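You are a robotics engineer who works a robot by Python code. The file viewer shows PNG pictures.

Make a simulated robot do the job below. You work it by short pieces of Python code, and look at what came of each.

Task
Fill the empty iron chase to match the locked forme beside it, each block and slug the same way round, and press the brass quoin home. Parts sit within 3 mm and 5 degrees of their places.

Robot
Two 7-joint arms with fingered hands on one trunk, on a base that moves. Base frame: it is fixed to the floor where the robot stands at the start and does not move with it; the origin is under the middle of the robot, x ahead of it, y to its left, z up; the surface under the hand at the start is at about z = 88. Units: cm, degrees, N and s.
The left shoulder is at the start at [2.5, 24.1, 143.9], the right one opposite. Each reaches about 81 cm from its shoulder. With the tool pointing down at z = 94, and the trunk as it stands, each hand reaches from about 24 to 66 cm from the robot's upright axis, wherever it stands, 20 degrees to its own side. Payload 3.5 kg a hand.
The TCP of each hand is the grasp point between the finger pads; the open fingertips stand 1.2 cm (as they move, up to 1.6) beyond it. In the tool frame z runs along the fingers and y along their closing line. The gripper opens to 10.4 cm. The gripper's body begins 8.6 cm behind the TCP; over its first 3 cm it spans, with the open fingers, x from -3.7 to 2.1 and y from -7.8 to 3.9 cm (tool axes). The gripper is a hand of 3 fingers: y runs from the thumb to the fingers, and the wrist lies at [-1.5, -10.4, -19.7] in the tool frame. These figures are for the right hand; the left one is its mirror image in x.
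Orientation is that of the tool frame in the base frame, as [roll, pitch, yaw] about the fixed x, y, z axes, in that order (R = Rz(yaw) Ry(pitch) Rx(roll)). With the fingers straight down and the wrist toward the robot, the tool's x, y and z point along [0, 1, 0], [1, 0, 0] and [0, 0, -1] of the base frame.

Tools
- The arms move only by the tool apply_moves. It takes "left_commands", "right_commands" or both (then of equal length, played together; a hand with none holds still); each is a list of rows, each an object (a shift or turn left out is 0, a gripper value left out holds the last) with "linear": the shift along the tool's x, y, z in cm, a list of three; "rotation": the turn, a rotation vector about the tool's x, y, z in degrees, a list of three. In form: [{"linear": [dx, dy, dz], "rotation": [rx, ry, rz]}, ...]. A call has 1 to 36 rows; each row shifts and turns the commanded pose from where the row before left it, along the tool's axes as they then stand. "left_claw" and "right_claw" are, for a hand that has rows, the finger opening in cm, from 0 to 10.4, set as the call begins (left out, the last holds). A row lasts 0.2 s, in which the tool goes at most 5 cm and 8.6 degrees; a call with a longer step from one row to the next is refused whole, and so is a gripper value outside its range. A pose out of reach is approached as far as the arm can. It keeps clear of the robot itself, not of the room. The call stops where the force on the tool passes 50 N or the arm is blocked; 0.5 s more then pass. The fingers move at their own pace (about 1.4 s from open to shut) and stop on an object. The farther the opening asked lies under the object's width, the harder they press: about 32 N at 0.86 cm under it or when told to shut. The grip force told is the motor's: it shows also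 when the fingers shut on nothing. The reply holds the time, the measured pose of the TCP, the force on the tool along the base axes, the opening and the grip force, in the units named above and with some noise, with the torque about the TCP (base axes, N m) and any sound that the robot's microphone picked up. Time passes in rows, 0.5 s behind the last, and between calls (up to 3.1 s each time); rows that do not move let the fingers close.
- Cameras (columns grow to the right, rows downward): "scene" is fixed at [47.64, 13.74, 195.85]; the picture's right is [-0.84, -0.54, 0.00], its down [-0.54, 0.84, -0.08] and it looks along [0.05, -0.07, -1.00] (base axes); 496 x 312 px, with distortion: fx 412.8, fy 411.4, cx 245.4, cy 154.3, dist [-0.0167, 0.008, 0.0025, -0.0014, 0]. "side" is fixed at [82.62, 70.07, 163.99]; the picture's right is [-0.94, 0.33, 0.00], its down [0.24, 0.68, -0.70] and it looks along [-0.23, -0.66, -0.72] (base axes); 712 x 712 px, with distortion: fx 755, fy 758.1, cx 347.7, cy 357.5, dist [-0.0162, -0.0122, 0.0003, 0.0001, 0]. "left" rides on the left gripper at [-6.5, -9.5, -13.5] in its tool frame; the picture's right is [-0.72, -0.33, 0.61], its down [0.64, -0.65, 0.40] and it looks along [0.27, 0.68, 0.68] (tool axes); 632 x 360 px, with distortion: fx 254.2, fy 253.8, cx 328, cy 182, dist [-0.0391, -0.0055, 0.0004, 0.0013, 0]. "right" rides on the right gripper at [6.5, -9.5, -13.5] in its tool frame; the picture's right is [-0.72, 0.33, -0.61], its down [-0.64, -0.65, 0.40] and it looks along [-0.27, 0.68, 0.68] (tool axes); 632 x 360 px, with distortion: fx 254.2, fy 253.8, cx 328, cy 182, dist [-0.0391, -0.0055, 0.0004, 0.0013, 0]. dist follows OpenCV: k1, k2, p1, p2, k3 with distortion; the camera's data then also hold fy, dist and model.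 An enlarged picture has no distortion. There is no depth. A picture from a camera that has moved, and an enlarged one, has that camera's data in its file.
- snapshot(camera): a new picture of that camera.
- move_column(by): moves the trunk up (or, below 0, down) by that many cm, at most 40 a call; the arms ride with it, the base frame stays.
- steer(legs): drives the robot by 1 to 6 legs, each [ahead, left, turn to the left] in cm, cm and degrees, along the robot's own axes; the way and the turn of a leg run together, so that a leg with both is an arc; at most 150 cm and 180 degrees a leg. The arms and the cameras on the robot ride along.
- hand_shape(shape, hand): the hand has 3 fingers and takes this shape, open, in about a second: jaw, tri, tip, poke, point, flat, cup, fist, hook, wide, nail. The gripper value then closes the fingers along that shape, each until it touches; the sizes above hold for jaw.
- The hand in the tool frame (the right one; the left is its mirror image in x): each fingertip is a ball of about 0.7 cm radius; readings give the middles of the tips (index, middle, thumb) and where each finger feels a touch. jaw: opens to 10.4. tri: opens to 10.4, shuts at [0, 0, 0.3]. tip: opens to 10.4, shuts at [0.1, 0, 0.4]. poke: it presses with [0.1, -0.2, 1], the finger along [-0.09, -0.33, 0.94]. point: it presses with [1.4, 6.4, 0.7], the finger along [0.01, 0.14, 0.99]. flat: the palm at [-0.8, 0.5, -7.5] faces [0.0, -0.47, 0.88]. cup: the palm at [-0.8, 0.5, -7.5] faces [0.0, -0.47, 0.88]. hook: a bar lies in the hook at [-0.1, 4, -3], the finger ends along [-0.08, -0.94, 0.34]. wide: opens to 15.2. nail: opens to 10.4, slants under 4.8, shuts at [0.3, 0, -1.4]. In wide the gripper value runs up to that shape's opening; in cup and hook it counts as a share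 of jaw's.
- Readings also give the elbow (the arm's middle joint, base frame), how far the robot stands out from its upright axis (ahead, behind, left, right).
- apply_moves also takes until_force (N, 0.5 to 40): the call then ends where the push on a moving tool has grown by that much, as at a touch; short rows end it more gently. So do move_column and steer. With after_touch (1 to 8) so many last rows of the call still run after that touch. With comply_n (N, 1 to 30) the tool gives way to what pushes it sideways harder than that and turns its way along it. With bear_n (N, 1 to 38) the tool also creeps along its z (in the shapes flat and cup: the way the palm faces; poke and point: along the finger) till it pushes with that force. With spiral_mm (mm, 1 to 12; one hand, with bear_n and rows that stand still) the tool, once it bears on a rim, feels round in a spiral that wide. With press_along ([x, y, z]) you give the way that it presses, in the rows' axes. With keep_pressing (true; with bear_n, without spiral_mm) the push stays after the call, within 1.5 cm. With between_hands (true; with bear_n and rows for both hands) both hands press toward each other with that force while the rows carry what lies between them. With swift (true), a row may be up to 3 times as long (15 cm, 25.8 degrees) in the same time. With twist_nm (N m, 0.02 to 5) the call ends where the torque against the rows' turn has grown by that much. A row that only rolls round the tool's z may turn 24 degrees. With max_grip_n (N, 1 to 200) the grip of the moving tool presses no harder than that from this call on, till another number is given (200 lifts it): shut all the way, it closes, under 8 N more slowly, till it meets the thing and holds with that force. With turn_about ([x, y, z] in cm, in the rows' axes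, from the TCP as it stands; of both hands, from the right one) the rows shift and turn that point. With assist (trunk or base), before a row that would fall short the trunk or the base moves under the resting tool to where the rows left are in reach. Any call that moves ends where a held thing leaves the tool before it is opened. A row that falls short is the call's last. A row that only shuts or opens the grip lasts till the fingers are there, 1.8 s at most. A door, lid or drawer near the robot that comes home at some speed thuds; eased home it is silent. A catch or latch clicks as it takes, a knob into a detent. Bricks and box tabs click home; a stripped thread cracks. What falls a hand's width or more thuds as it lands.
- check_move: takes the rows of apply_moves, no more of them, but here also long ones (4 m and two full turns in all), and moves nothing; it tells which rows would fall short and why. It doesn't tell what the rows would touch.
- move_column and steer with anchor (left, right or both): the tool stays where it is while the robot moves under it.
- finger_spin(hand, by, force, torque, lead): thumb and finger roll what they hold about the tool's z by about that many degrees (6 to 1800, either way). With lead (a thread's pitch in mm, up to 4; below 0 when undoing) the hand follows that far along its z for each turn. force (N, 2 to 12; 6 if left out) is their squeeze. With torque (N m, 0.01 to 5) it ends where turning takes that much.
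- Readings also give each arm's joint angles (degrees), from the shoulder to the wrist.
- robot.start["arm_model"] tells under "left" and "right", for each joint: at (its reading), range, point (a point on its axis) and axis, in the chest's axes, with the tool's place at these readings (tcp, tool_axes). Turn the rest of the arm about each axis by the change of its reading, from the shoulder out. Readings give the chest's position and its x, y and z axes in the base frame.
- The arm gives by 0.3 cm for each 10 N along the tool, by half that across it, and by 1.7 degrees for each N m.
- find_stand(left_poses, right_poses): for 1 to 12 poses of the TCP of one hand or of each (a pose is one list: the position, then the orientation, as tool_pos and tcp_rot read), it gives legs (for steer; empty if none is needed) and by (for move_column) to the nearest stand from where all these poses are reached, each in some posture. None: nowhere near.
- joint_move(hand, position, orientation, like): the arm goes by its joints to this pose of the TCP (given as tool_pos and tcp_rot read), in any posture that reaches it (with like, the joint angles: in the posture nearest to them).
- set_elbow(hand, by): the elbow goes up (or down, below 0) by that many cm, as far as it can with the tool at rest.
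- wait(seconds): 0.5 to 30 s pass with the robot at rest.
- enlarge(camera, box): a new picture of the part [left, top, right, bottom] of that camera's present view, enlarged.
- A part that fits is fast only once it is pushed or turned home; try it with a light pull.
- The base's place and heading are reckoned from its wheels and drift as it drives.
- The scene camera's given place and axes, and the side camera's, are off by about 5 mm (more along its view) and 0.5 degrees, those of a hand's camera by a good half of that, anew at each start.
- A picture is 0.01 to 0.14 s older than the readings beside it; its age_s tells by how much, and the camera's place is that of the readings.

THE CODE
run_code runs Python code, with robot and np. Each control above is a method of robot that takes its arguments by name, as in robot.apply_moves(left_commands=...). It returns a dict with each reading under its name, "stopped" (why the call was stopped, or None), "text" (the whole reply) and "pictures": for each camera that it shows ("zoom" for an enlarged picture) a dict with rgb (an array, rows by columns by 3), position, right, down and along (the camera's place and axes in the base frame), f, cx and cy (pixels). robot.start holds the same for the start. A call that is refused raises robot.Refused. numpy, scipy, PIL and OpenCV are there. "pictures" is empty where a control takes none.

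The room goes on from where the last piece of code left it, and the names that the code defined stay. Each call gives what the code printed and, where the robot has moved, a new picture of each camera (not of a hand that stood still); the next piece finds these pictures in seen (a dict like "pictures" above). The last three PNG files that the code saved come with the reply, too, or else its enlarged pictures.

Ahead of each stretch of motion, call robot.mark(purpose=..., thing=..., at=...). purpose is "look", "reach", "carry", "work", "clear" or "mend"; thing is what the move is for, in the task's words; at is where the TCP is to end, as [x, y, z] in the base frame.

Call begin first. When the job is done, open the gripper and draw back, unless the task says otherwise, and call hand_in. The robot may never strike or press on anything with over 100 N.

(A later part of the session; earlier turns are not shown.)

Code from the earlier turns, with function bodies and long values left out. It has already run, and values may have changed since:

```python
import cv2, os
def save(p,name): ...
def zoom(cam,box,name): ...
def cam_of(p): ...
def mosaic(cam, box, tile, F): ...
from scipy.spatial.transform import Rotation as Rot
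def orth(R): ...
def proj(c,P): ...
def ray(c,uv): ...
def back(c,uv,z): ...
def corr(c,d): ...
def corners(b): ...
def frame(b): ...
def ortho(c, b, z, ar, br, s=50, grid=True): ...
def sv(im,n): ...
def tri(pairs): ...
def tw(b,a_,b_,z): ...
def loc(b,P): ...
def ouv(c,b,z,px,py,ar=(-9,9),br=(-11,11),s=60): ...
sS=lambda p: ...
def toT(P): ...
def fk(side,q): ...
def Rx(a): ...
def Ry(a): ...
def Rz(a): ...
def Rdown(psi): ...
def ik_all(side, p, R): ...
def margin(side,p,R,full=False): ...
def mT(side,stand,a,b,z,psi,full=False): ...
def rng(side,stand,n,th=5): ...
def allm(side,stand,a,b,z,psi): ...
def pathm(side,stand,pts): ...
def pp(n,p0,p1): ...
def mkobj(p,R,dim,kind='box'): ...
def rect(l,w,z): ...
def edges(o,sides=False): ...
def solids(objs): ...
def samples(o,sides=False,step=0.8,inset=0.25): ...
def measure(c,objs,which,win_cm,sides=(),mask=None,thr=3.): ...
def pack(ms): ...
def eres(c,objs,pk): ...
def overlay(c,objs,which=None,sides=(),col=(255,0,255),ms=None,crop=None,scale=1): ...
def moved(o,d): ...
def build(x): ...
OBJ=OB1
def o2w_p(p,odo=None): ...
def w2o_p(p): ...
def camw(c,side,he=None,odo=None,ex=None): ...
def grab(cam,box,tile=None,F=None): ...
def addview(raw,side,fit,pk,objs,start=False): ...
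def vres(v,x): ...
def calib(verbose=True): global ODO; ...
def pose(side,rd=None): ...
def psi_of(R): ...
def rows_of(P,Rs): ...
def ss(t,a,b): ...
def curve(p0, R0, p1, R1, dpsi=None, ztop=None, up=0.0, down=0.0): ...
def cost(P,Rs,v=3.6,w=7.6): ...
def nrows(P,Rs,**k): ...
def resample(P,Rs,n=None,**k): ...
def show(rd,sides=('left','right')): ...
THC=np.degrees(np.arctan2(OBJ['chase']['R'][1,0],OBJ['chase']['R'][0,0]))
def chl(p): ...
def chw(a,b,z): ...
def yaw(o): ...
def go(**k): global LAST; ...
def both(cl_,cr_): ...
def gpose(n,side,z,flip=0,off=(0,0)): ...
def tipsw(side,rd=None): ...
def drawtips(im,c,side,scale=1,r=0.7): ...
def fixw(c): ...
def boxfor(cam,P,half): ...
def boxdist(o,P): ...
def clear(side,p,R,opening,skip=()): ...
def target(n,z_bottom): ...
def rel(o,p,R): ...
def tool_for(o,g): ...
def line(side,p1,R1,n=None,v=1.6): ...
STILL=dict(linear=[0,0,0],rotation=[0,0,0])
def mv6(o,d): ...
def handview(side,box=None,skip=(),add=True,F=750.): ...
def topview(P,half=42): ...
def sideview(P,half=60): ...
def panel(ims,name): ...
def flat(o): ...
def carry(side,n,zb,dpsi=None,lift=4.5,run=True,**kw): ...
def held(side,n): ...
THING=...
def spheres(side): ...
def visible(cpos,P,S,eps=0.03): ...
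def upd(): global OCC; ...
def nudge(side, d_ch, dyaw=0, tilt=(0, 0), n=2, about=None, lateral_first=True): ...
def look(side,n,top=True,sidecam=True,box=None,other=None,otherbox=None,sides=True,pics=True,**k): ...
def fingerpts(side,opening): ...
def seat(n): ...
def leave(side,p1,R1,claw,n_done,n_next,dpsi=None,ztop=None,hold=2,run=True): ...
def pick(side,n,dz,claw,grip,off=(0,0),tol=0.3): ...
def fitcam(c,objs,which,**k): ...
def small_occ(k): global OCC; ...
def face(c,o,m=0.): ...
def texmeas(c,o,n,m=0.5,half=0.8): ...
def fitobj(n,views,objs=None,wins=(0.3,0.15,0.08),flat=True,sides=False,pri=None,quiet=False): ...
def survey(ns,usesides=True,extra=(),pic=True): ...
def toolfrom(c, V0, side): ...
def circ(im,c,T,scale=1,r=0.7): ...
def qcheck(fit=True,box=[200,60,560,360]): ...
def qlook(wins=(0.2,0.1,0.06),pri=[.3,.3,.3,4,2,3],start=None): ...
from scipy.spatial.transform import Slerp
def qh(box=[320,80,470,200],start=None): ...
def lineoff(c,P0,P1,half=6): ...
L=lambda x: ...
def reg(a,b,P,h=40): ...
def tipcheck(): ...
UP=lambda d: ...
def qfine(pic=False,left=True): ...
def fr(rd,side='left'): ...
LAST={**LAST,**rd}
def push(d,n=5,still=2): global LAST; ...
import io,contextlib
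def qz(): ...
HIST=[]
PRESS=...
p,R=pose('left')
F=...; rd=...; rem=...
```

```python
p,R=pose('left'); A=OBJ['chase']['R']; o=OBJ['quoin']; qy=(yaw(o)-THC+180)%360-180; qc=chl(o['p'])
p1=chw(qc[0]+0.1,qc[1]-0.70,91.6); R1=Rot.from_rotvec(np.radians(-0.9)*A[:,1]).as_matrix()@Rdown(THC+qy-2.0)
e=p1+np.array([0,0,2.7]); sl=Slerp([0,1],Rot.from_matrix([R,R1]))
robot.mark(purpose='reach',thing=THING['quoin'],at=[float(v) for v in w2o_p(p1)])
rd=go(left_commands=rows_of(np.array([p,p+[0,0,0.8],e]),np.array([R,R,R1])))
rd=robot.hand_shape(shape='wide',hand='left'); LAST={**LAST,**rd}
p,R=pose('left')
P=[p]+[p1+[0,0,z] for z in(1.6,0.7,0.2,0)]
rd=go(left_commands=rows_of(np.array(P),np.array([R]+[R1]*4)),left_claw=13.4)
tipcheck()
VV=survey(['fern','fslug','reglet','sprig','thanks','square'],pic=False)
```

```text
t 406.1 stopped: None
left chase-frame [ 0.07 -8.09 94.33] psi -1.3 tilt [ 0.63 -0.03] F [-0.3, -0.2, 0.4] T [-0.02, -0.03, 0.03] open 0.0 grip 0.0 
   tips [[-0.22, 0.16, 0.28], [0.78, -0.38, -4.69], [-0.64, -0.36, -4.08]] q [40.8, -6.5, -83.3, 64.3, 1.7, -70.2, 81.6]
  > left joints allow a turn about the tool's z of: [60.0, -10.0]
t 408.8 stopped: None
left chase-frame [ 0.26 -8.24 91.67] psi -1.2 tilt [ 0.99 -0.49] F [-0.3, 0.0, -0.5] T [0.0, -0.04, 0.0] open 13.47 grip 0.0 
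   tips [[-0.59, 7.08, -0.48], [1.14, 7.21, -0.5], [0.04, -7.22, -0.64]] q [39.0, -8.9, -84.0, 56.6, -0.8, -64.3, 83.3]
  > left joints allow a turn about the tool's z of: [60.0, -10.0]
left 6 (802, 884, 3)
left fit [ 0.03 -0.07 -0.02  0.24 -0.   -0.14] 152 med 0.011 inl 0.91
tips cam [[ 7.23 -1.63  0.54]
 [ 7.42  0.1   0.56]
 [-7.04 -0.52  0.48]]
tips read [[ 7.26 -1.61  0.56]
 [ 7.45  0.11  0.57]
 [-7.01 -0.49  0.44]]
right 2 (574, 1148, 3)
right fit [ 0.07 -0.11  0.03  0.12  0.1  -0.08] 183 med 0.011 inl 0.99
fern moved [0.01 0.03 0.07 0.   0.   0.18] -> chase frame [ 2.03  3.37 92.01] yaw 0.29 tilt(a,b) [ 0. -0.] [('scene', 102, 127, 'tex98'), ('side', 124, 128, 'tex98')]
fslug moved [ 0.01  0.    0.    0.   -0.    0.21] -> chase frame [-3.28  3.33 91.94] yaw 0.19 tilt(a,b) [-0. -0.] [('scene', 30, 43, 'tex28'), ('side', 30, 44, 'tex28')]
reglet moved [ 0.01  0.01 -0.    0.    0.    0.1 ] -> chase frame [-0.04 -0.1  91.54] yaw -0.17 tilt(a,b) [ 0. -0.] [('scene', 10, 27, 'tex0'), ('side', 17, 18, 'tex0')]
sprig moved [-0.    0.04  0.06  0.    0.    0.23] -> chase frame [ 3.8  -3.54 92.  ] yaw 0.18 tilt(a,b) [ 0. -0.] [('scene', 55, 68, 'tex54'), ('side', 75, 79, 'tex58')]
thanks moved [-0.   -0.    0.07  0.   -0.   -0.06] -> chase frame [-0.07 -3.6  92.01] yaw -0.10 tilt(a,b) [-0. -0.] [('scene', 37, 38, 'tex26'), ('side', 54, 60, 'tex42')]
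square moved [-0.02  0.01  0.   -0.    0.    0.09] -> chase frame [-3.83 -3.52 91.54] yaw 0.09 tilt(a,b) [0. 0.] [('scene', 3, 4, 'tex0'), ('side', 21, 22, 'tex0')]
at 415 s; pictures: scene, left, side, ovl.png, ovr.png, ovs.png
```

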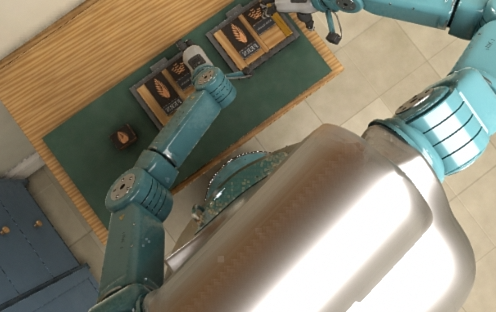

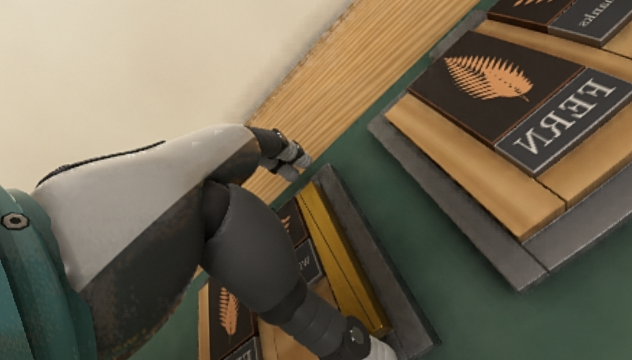

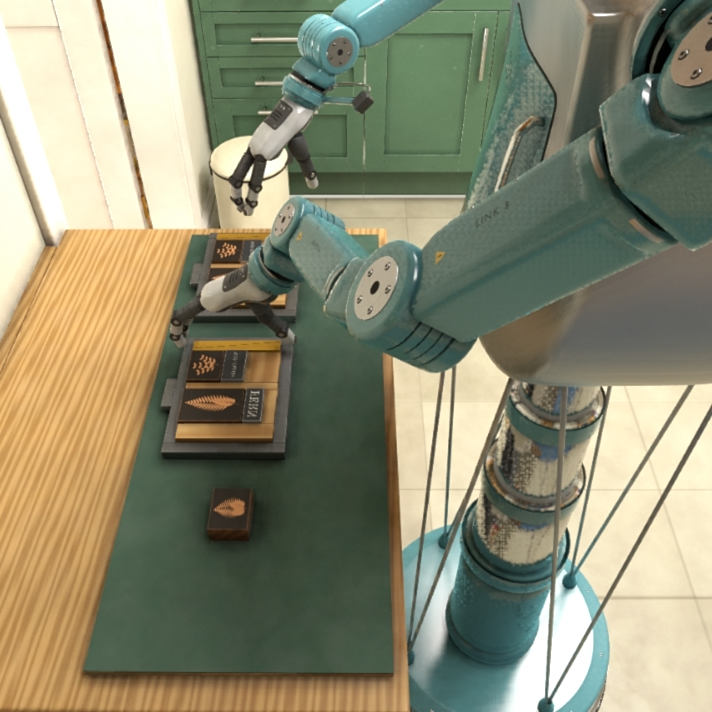

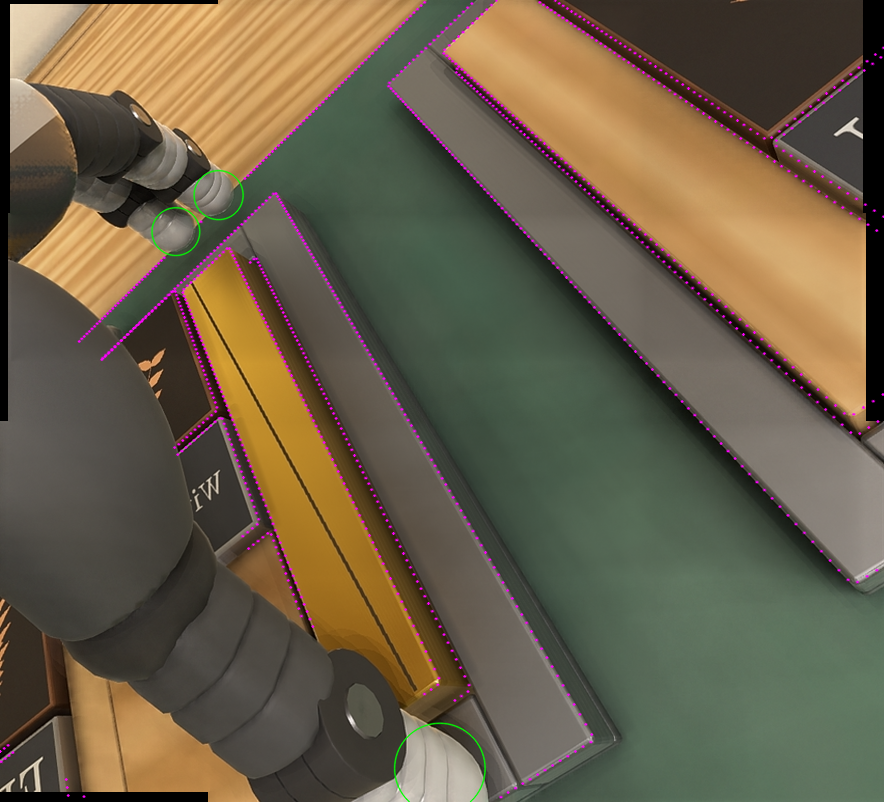

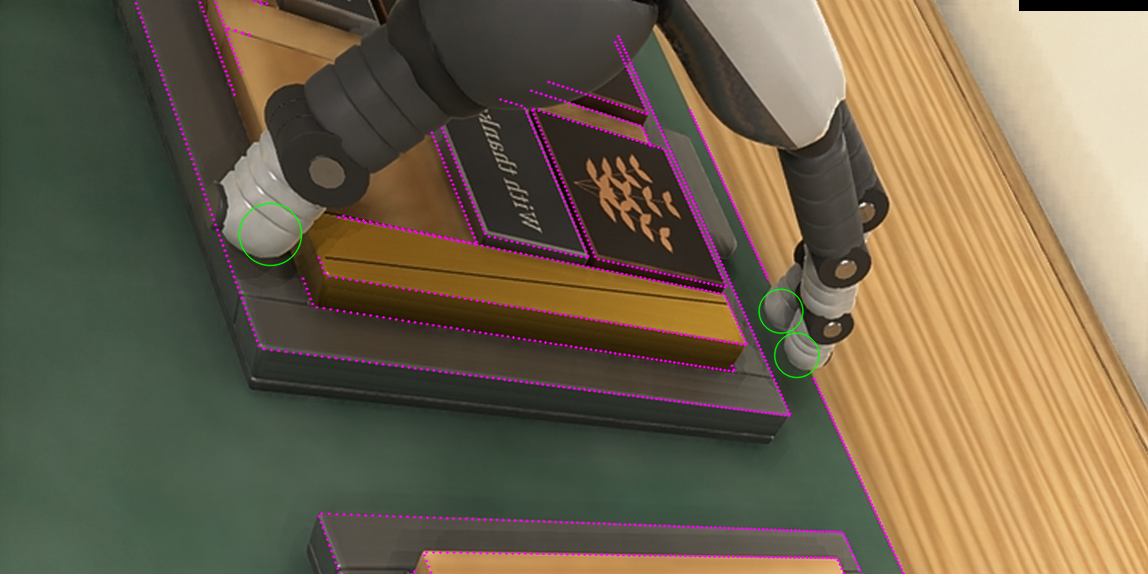

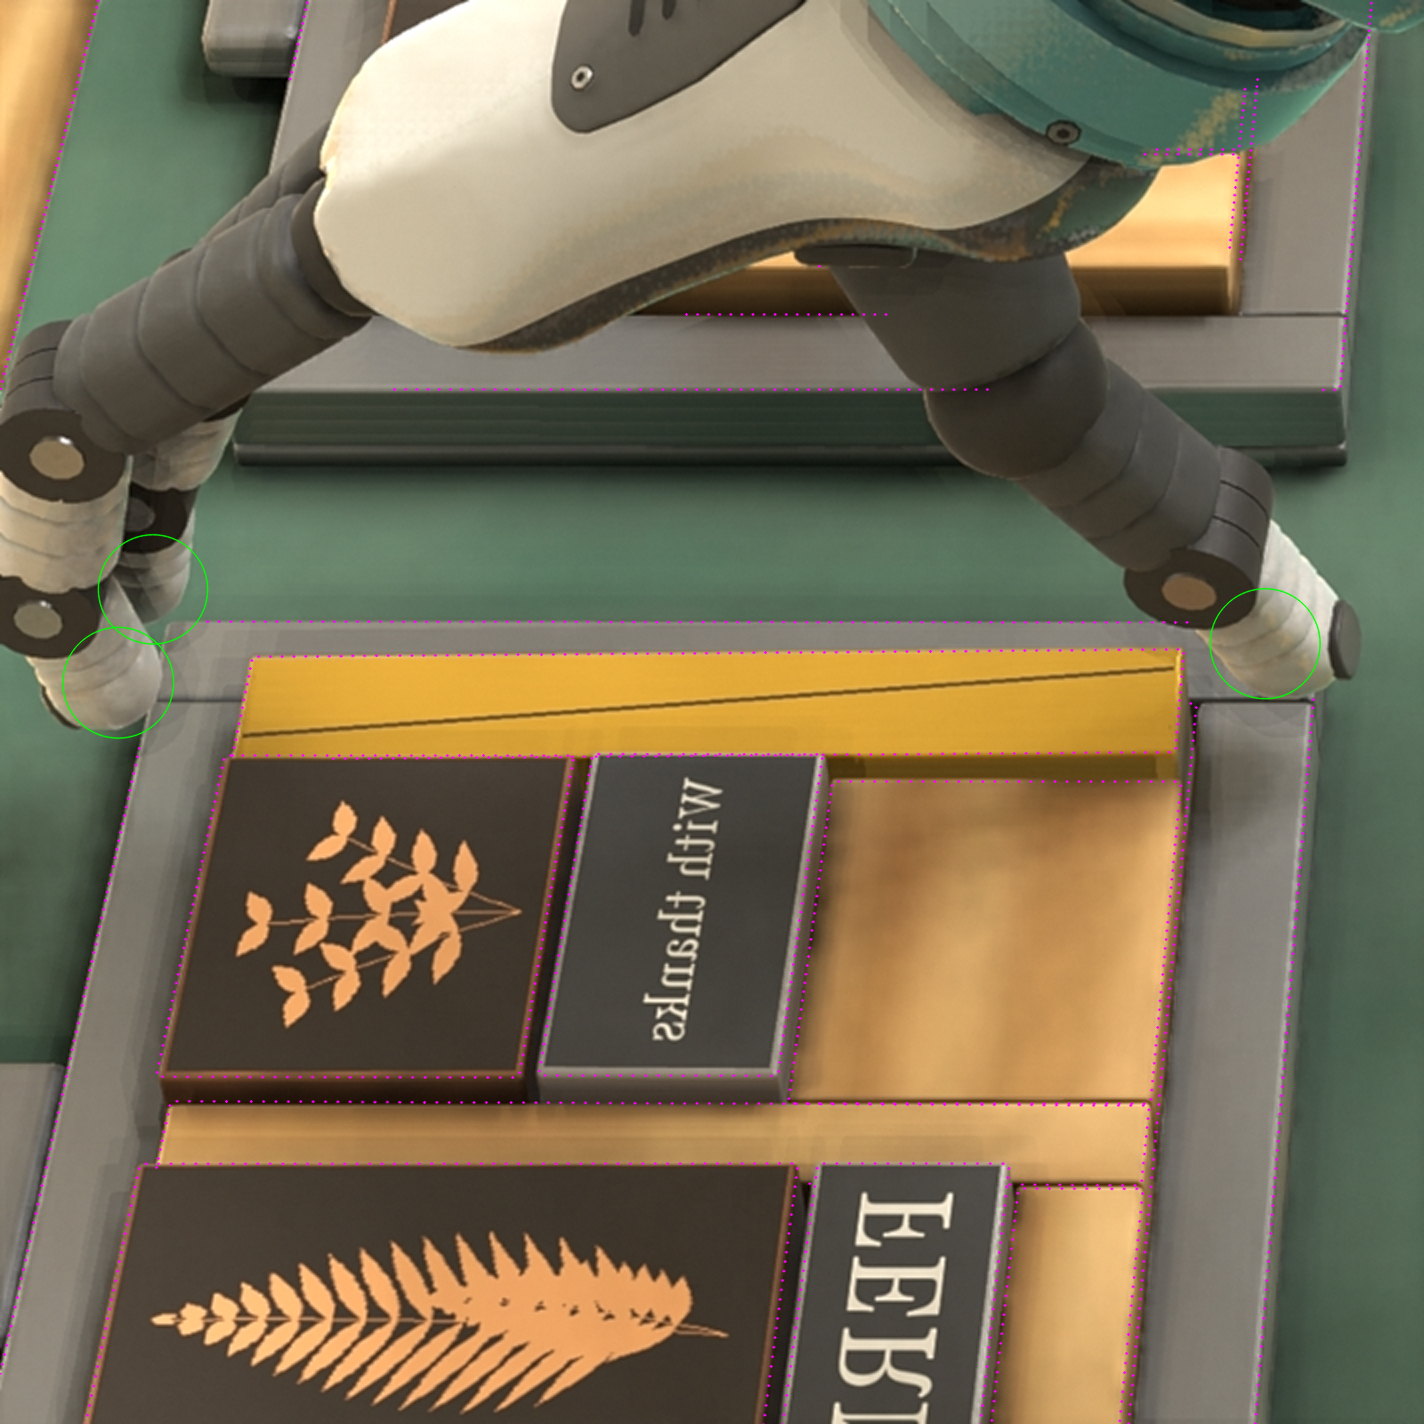

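```python
go(left_commands=nudge('left',[-0.35,0.0,-0.12],n=1,lateral_first=False))
rd=go(left_commands=[STILL]*6,left_claw=0,max_grip_n=14); F=fr(rd); qz()
o=OBJ['quoin']; print((tipsw('left')-o['p'])@flat(o)['R'])
sv(sideview(chw(0,-7.5,91.5),66)['img'],'z.png')
```

```text
t 417.9 stopped: None
left chase-frame [-0.2  -8.18 91.45] psi -1.2 tilt [ 0.99 -0.49] F [0.1, 0.2, 0.0] T [0.01, 0.01, 0.0] open 13.38 grip 0.1 
   tips [[-0.58, 7.33, -0.66], [1.12, 7.4, -0.5], [-0.03, -7.55, -0.66]] q [38.6, -8.6, -84.2, 57.4, -1.2, -64.8, 83.6]
  > left joints allow a turn about the tool's z of: [60.0, -10.0]
t 420.8 stopped: None
left chase-frame [-0.19 -8.22 91.48] psi -1.4 tilt [ 1.04 -0.62] F [0.5, -1.4, 2.0] T [-0.04, -0.06, -0.08] open 10.22 grip 0.1 
   tips [[-0.61, 3.81, 0.41], [1.12, 6.72, 0.07], [-0.05, -6.53, -0.06]] q [38.6, -8.5, -84.2, 57.5, -1.3, -64.7, 83.7]
  > left_mean force: [0.07, -0.31, 0.62]
  > left_touch: [[-0.72, 3.98, 0.96], -, [-0.02, -5.73, -0.17]]
  > right_mean force: [0.0, -0.02, -0.1]
  > left joints allow a turn about the tool's z of: [60.0, -10.0]
   chase-frame F [ 0.2 -0.3  0.6] T [-0.02 -0.07 -0.08] []
      quoin [-0.02 -7.41 91.73] yaw 1.05 ends z [91.747, 91.715]
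[[ 3.6  -1.58 -0.58]
 [ 6.57  0.02 -0.18]
 [-6.71 -0.57 -0.33]]
at 423 s; pictures: scene, left, side, z.png
```

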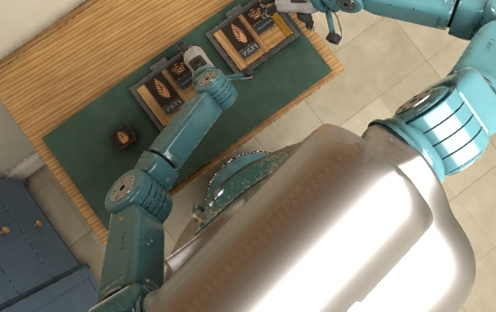

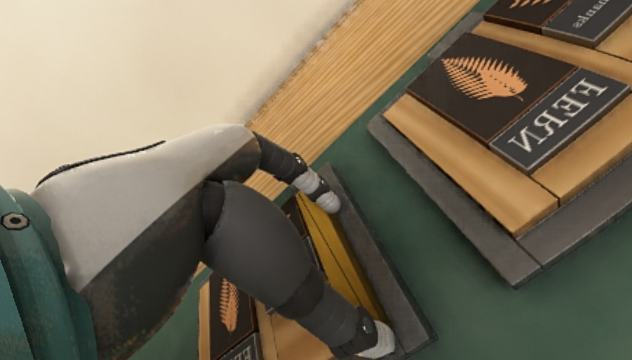

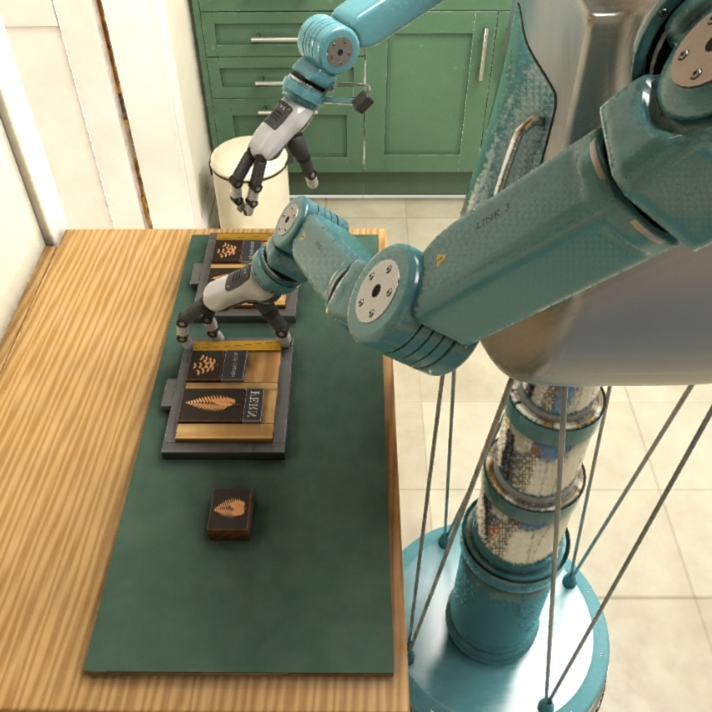

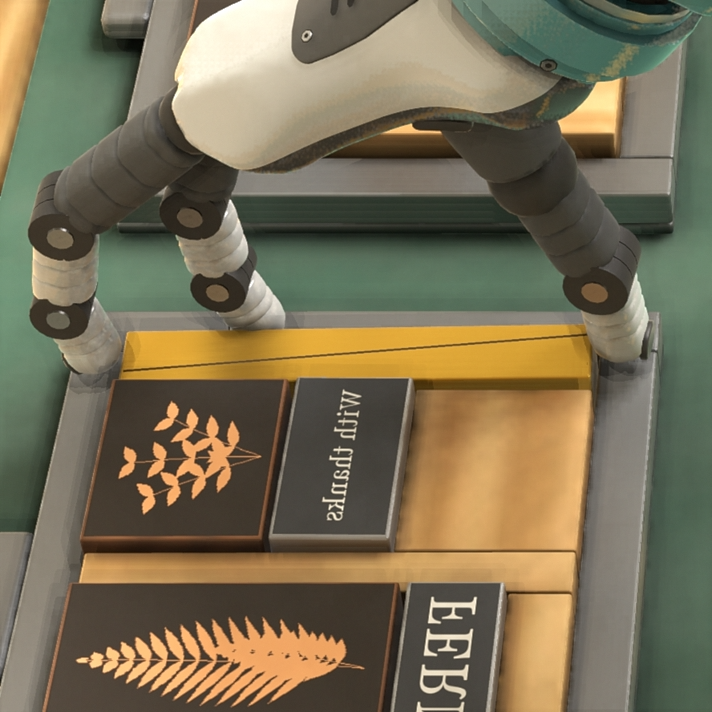

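```python
rd=go(left_commands=[STILL]*4); F=fr(rd); qz()
o=OBJ['quoin']; print((tipsw('left')-o['p'])@flat(o)['R'])
sv(sideview(chw(0,-7.5,91.5),66)['img'],'z.png')
```

```text
t 425.9 stopped: None
left chase-frame [-0.35 -8.33 91.72] psi -1.6 tilt [ 0.91 -0.68] F [-3.7, -1.2, 5.0] T [0.04, -0.06, -0.04] open 8.43 grip 5.2 
   tips [[-0.6, 0.43, 0.25], [1.12, 6.72, 0.07], [0.01, -6.15, 0.02]] q [38.7, -8.6, -84.2, 57.9, -1.1, -65.0, 83.5]
  > left_mean force: [-4.17, -0.64, 6.09]
  > left_touch: [[-0.09, 0.32, 0.33], [1.05, 6.34, 0.24], [-0.02, -5.65, 0.07]]
  > right_mean force: [-0.11, -0.01, 0.11]
  > left joints allow a turn about the tool's z of: [60.0, -10.0]
  > heard: snap
   chase-frame F [-3.7 -2.   6.1] T [ 0.06 -0.04 -0.04] ['heard: snap']
      quoin [ 0.03 -7.42 91.72] yaw 1.14 ends z [91.719, 91.72]
[[ 0.   -1.53 -0.24]
 [ 6.36 -0.11  0.05]
 [-6.54 -0.6  -0.14]]
at 428 s; pictures: scene, left, side, z.png
```

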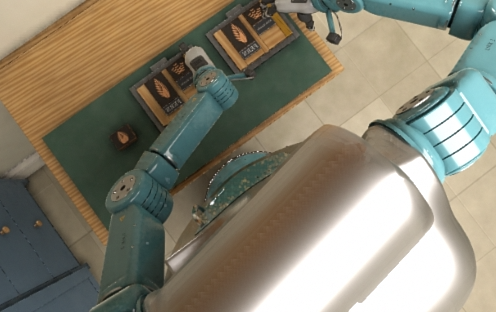

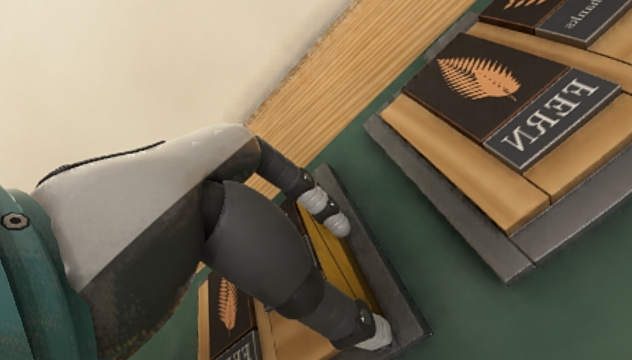

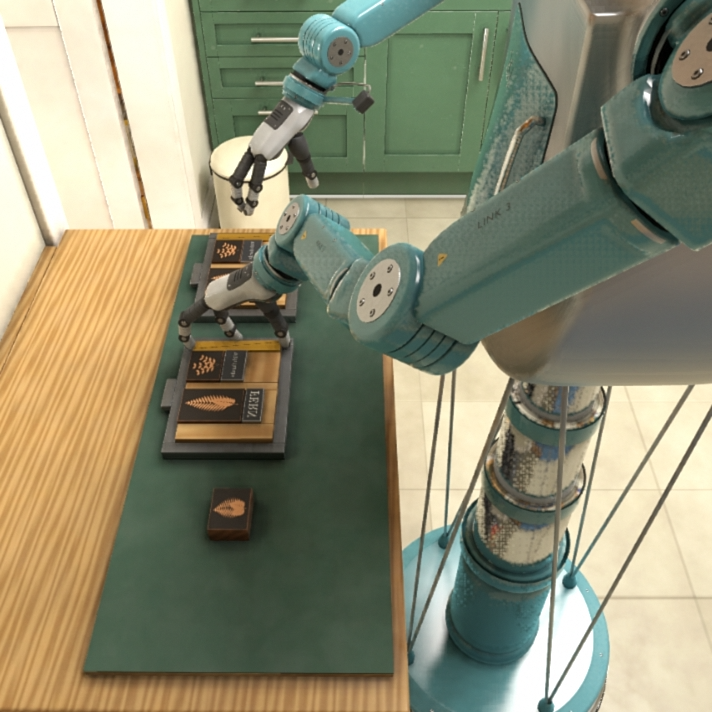

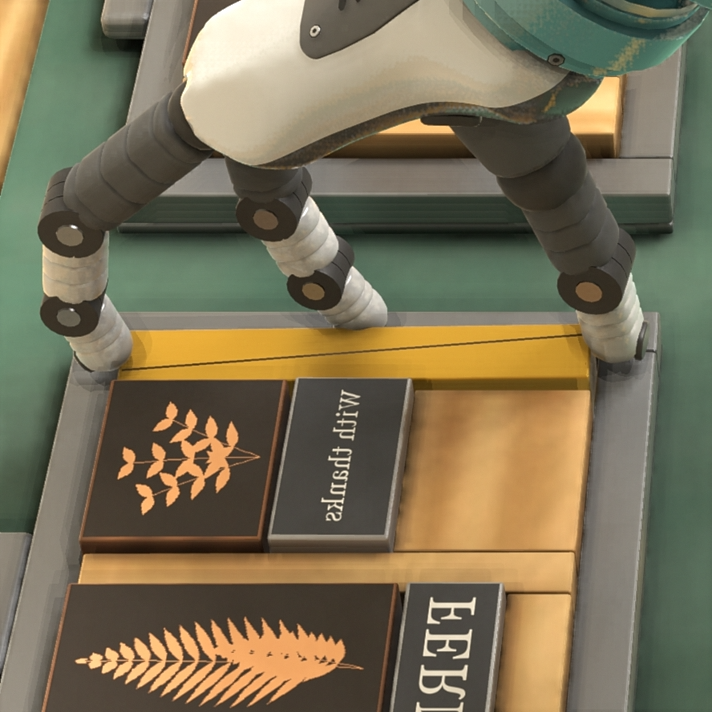

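```python
p,R=pose('left')
robot.mark(purpose='work',thing=THING['quoin'],at=[float(v) for v in w2o_p(p+np.array([0,0,0.2]))])
def step(d,n=3,still=2,**k):
    global LAST
    rd=robot.apply_moves(left_commands=nudge('left',d,n=n,lateral_first=False,**k)+[STILL]*still); LAST={**LAST,**rd}
    o=OBJ['quoin']
    print(rd['stopped'],'tcp',np.round(chl(pose('left')[0]),2),'grip',rd['left_grasp_force'],'tips',np.round((tipsw('left')-o['p'])@flat(o)['R'],2)[1:].tolist()); F=fr(rd); qz(); return rd,F
for k in range(4):
    rd,F=step([np.clip(F[0]*0.02,-.08,.08),np.clip(F[1]*0.02,-.06,.06),0.15])
    if F[2]<-4.5 or OBJ['quoin']['p'][2]>91.83 or rd['stopped']: break
sv(sideview(chw(0,-7.5,91.5),66)['img'],'z.png')
```

```text
None tcp [-0.37 -8.34 91.74] grip 11.7 tips [[6.34, -0.1, 0.08], [-6.47, -0.69, -0.16]]
   chase-frame F [-4.5 -0.9  4.1] T [ 0.04 -0.04  0.01] []
      quoin [ 0.02 -7.42 91.72] yaw 1.17 ends z [91.715, 91.715]
None tcp [-0.39 -8.36 92.12] grip 5.1 tips [[5.89, -0.06, 0.37], [-6.27, -0.63, 0.05]]
   chase-frame F [-7.2 -0.8  6.9] T [ 0.04 -0.34 -0.04] []
      quoin [ 0.02 -7.42 91.72] yaw 1.11 ends z [91.704, 91.727]
None tcp [-0.43 -8.36 92.13] grip 5.1 tips [[5.84, -0.16, 0.36], [-6.31, -0.64, 0.06]]
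   chase-frame F [-3.6 -1.   5.2] T [ 0.08 -0.29 -0.06] []
      quoin [ 0.02 -7.42 91.72] yaw 1.09 ends z [91.71, 91.724]
None tcp [-0.63 -8.35 92.13] grip 4.9 tips [[5.64, -0.15, 0.32], [-6.46, -0.59, 0.06]]
   chase-frame F [-1.8 -0.7  3.8] T [-0.02 -0.19 -0.08] []
      quoin [ 0.04 -7.42 91.72] yaw 1.08 ends z [91.712, 91.723]
at 440 s; pictures: scene, left, side, z.png
```

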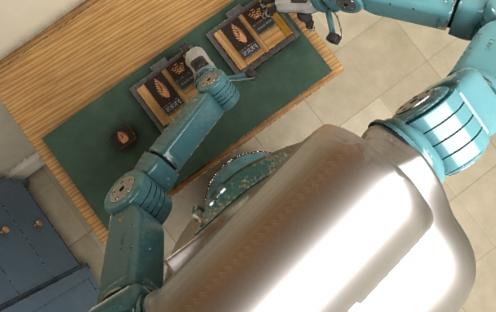

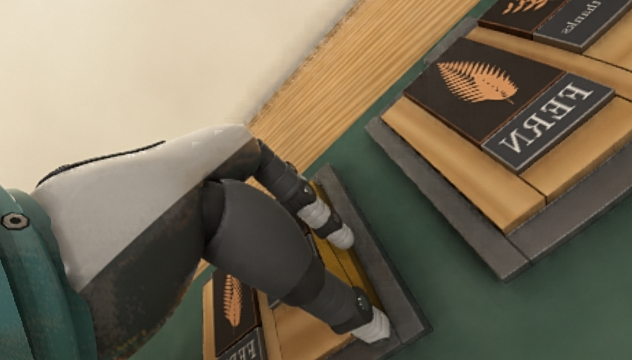

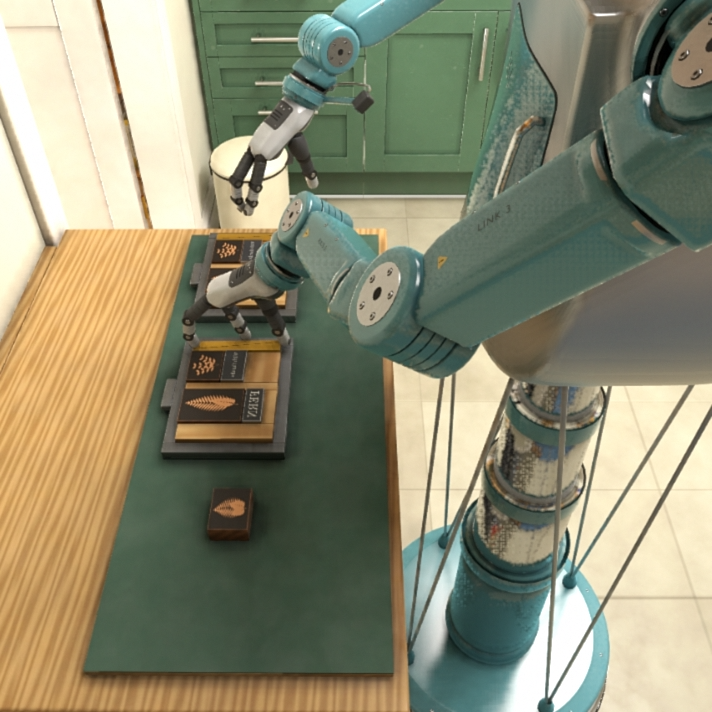

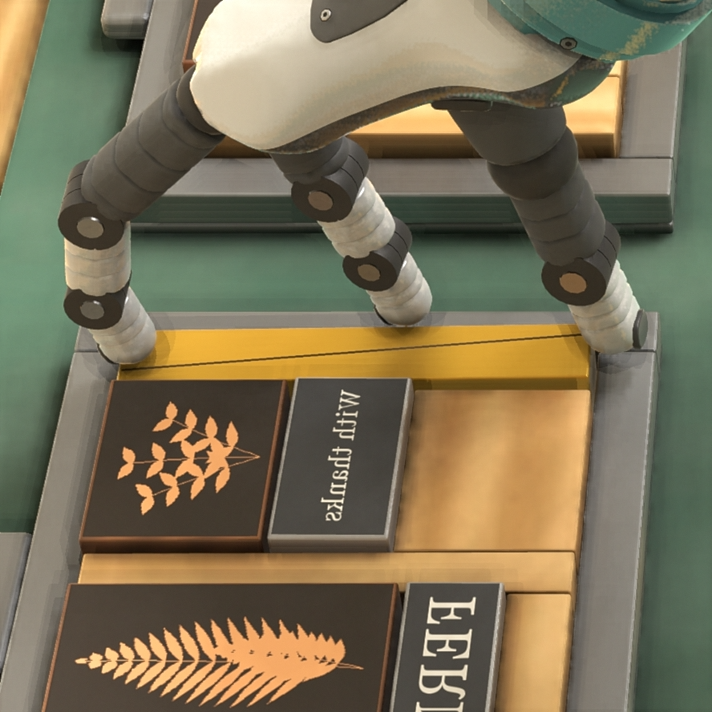

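```python
import os, glob
print(os.getcwd())
fs=sorted(glob.glob('*zoom*'))[-5:]; print(len(glob.glob('*')),fs, [f for f in glob.glob('*') if 'zoom' not in f][:30])
```

```text
/workdir/runs/start0
34 [] ['o3.png', 'a1.png', 'now.json', 'mr.png', 'r.png', 'f3.png', 'ovl.png', 'a3.png', 'a2.png', 'ref.png', 'c2.png', 'f2.png', 'ml.png', 'ovr.png', 'z3.png', 'z1.png', 'o1.png', 'z.png', 'ms.png', 'b2.png', 'ovf.png', 'printed.txt', 'c1.png', 'ovs.png', 'mt.png', 'c3.png', 'o2.png', 'pics', 'f1.png', 'z2.png']
at 440 s; pictures: none, as the robot has not moved
```

```python
from PIL import Image
def ld(k): return np.asarray(Image.open(f'pics/{k}_zoom.png').convert('RGB')).astype(np.float32)
def linepos(im,x0,x1,y0,y1):
    g=im.sum(2); out=[]
    for x in range(x0,x1):
        yc=y0+(y1-y0)*(x-x0)/(x1-x0); ys=np.arange(int(yc)-5,int(yc)+7); pr=g[ys,x]; w=np.clip(np.median(pr)-pr-20,0,None); out.append((ys*w).sum()/w.sum()-yc)
    return np.mean(out)
def edgepos(im,x0,x1,y0,y1):
    g=cv2.GaussianBlur(im,(0,0),0.8); out=[]
    for x in range(x0,x1):
        yc=y0+(y1-y0)*(x-x0)/(x1-x0); ys=np.arange(int(yc)-4,int(yc)+6); d=np.linalg.norm(g[ys+1,x]-g[ys-1,x],axis=1); w=np.clip(d-0.5*d.max(),0,None); out.append((ys*w).sum()/w.sum()-yc)
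    return np.mean(out)
for k,lab in((795,'0 N before'),(802,'5.7 N'),(807,'0 N'),(838,'0 N after 37'),(823,'36.7'),(826,'37')):
    try: im=ld(k)
    except Exception as e: print(k,e); continue
    print(k,lab,im.shape,'line far %.2f near %.2f'%(linepos(im,110,230,350,341),linepos(im,480,600,323,314)),'wall far %.2f near %.2f'%(edgepos(im,50,100,287,287),edgepos(im,500,690,288,288)),'sprig %.2f'%edgepos(im,100,250,364,364))
```

```text
795 0 N before (712, 712, 3) line far 1.08 near 0.48 wall far -0.70 near -1.58 sprig -0.29
802 5.7 N (712, 712, 3) line far 0.26 near -0.29 wall far -0.38 near -1.44 sprig 0.04
807 0 N (712, 712, 3) line far -0.01 near -0.40 wall far -0.72 near -1.62 sprig -0.30
838 0 N after 37 (712, 712, 3) line far -0.48 near -0.21 wall far -0.35 near -1.85 sprig -0.58
823 36.7 (712, 712, 3) line far -0.11 near -0.19 wall far -0.39 near -1.46 sprig -0.22
826 37 (712, 712, 3) line far -0.08 near -0.11 wall far 0.36 near -1.42 sprig -0.22
at 440 s; pictures: none, as the robot has not moved
```

```python
rd=go(left_commands=[STILL],left_claw=13.4); fr(rd); qz()
p,R=pose('left'); A=OBJ['chase']['R']; o=OBJ['quoin']; qy=(yaw(o)-THC+180)%360-180; qc=chl(o['p'])
R1=Rot.from_rotvec(np.radians(-2.0)*A[:,1]).as_matrix()@Rot.from_rotvec(np.radians(-12.0)*A[:,0]).as_matrix()@Rdown(THC+qy-3.5)
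p1=chw(qc[0]-0.25,qc[1]-0.93,91.47)
T=np.array([[-0.6,4.5,0.47],[-0.6,0.4,0.25],[1.12,6.6,0.1],[0,-6.3,-0.05]])
print((p1+T@R1.T-o['p'])@flat(o)['R'])
sl=Slerp([0,1],Rot.from_matrix([R,R1]))
P=[p,np.r_[(p[:2]+p1[:2])/2,p[2]],np.r_[p1[:2],p[2]-0.2],p1]; Rs=[R,sl(0.5).as_matrix(),R1,R1]
rows=rows_of(np.array(P),np.array(Rs)); print(robot.check_move(left_commands=rows)['text'])
```

```text
t 445.4 stopped: None
left chase-frame [-0.63 -8.35 92.14] psi -1.6 tilt [ 1.26 -0.61] F [-0.6, 0.1, -0.1] T [0.01, -0.07, 0.04] open 13.61 grip 0.0 
   tips [[-0.65, 7.43, -0.77], [1.15, 7.36, -0.62], [0.05, -7.44, -0.7]] q [38.4, -8.0, -84.1, 60.0, -1.6, -66.7, 83.6]
  > left_mean force: [-0.43, 0.07, 0.27]
  > right_mean force: [0.04, 0.12, -0.09]
  > left joints allow a turn about the tool's z of: [60.0, -10.0]
  > heard: pop
   chase-frame F [-0.4 -0.1  0.3] T [ 0.03 -0.06  0.04] ['heard: pop']
      quoin [ 0.01 -7.42 91.73] yaw 1.12 ends z [91.729, 91.723]
[[ 4.19 -1.88 -0.4 ]
 [ 0.1  -1.59 -0.36]
 [ 6.39 -0.25 -0.3 ]
 [-6.55 -0.54 -0.48]]
every row is in reach
left fingertips at the last pose, as now bent (base frame): [[78.9, -8.1, 92.6], [79.5, -6.6, 92.2], [65.3, -2.0, 92.0]]
at 447 s; pictures: scene, left, side, 881_zoom.png, 882_zoom.png
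```

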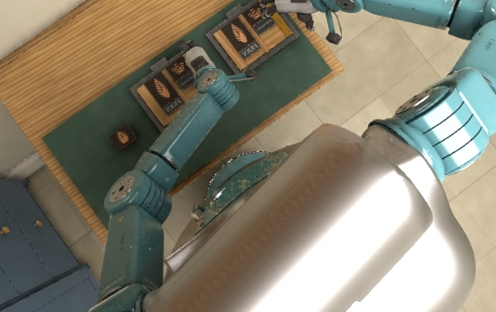

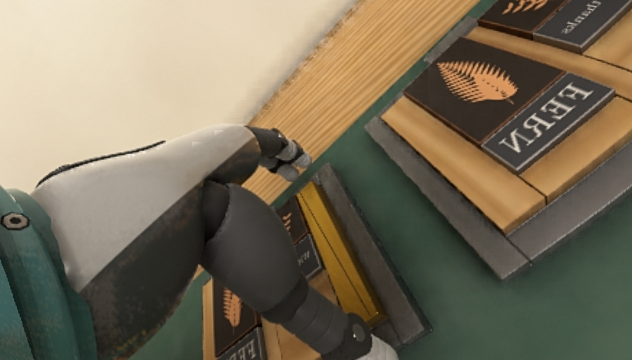

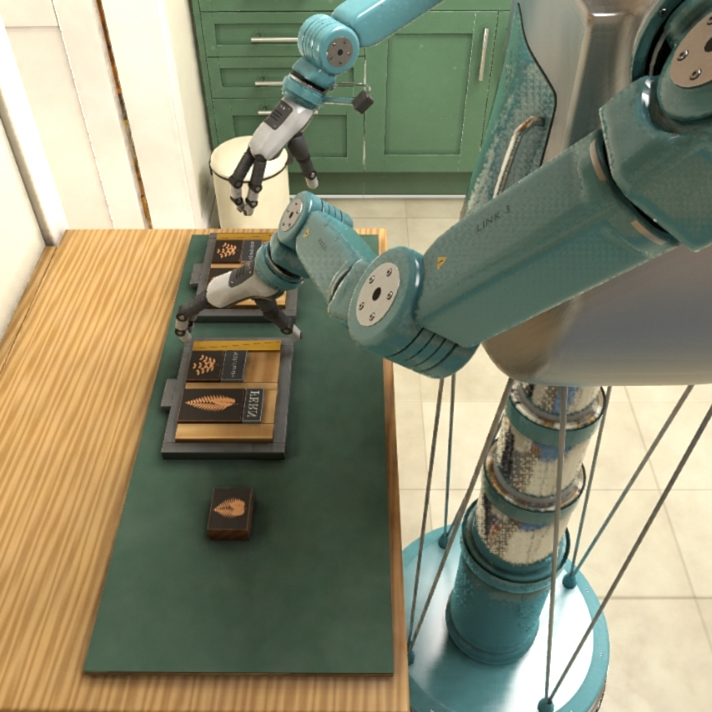

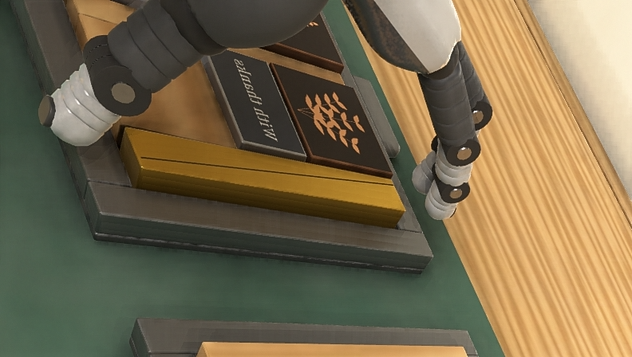

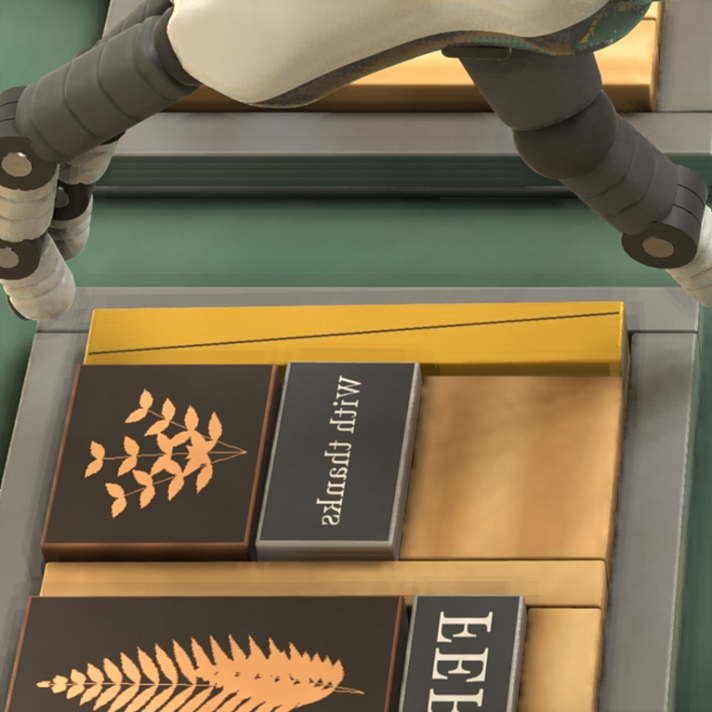

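```python
robot.mark(purpose='reach',thing=THING['quoin'],at=[float(v) for v in w2o_p(p1)])
rd=go(left_commands=rows)
tipcheck()
```

```text
t 448.2 stopped: None
left chase-frame [ 0.04 -8.29 91.54] psi -2.2 tilt [ -2.38 -11.69] F [-0.3, 0.6, 0.6] T [0.03, 0.02, 0.0] open 13.59 grip 0.0 
   tips [[-0.65, 7.43, -0.77], [1.15, 7.36, -0.62], [0.05, -7.44, -0.7]] q [37.0, -1.1, -83.2, 64.8, -2.5, -54.6, 89.5]
  > left joints allow a turn about the tool's z of: [90.0, -20.0]
left 6 (802, 884, 3)
left fit [-0.03 -0.13 -0.01  0.04  0.14 -0.11] 169 med 0.014 inl 0.91
tips cam [[ 7.44 -1.77  1.1 ]
 [ 7.49 -0.04  0.59]
 [-7.35 -0.26  0.3 ]]
tips read [[ 7.35 -1.76  0.99]
 [ 7.4  -0.03  0.47]
 [-7.43 -0.24  0.19]]
right 2 (574, 1148, 3)
right fit [ 0.    0.08  0.01  0.15 -0.06 -0.  ] 191 med 0.008 inl 0.99
at 453 s; pictures: scene, left, side, ovl.png, ovr.png, ovs.png
```

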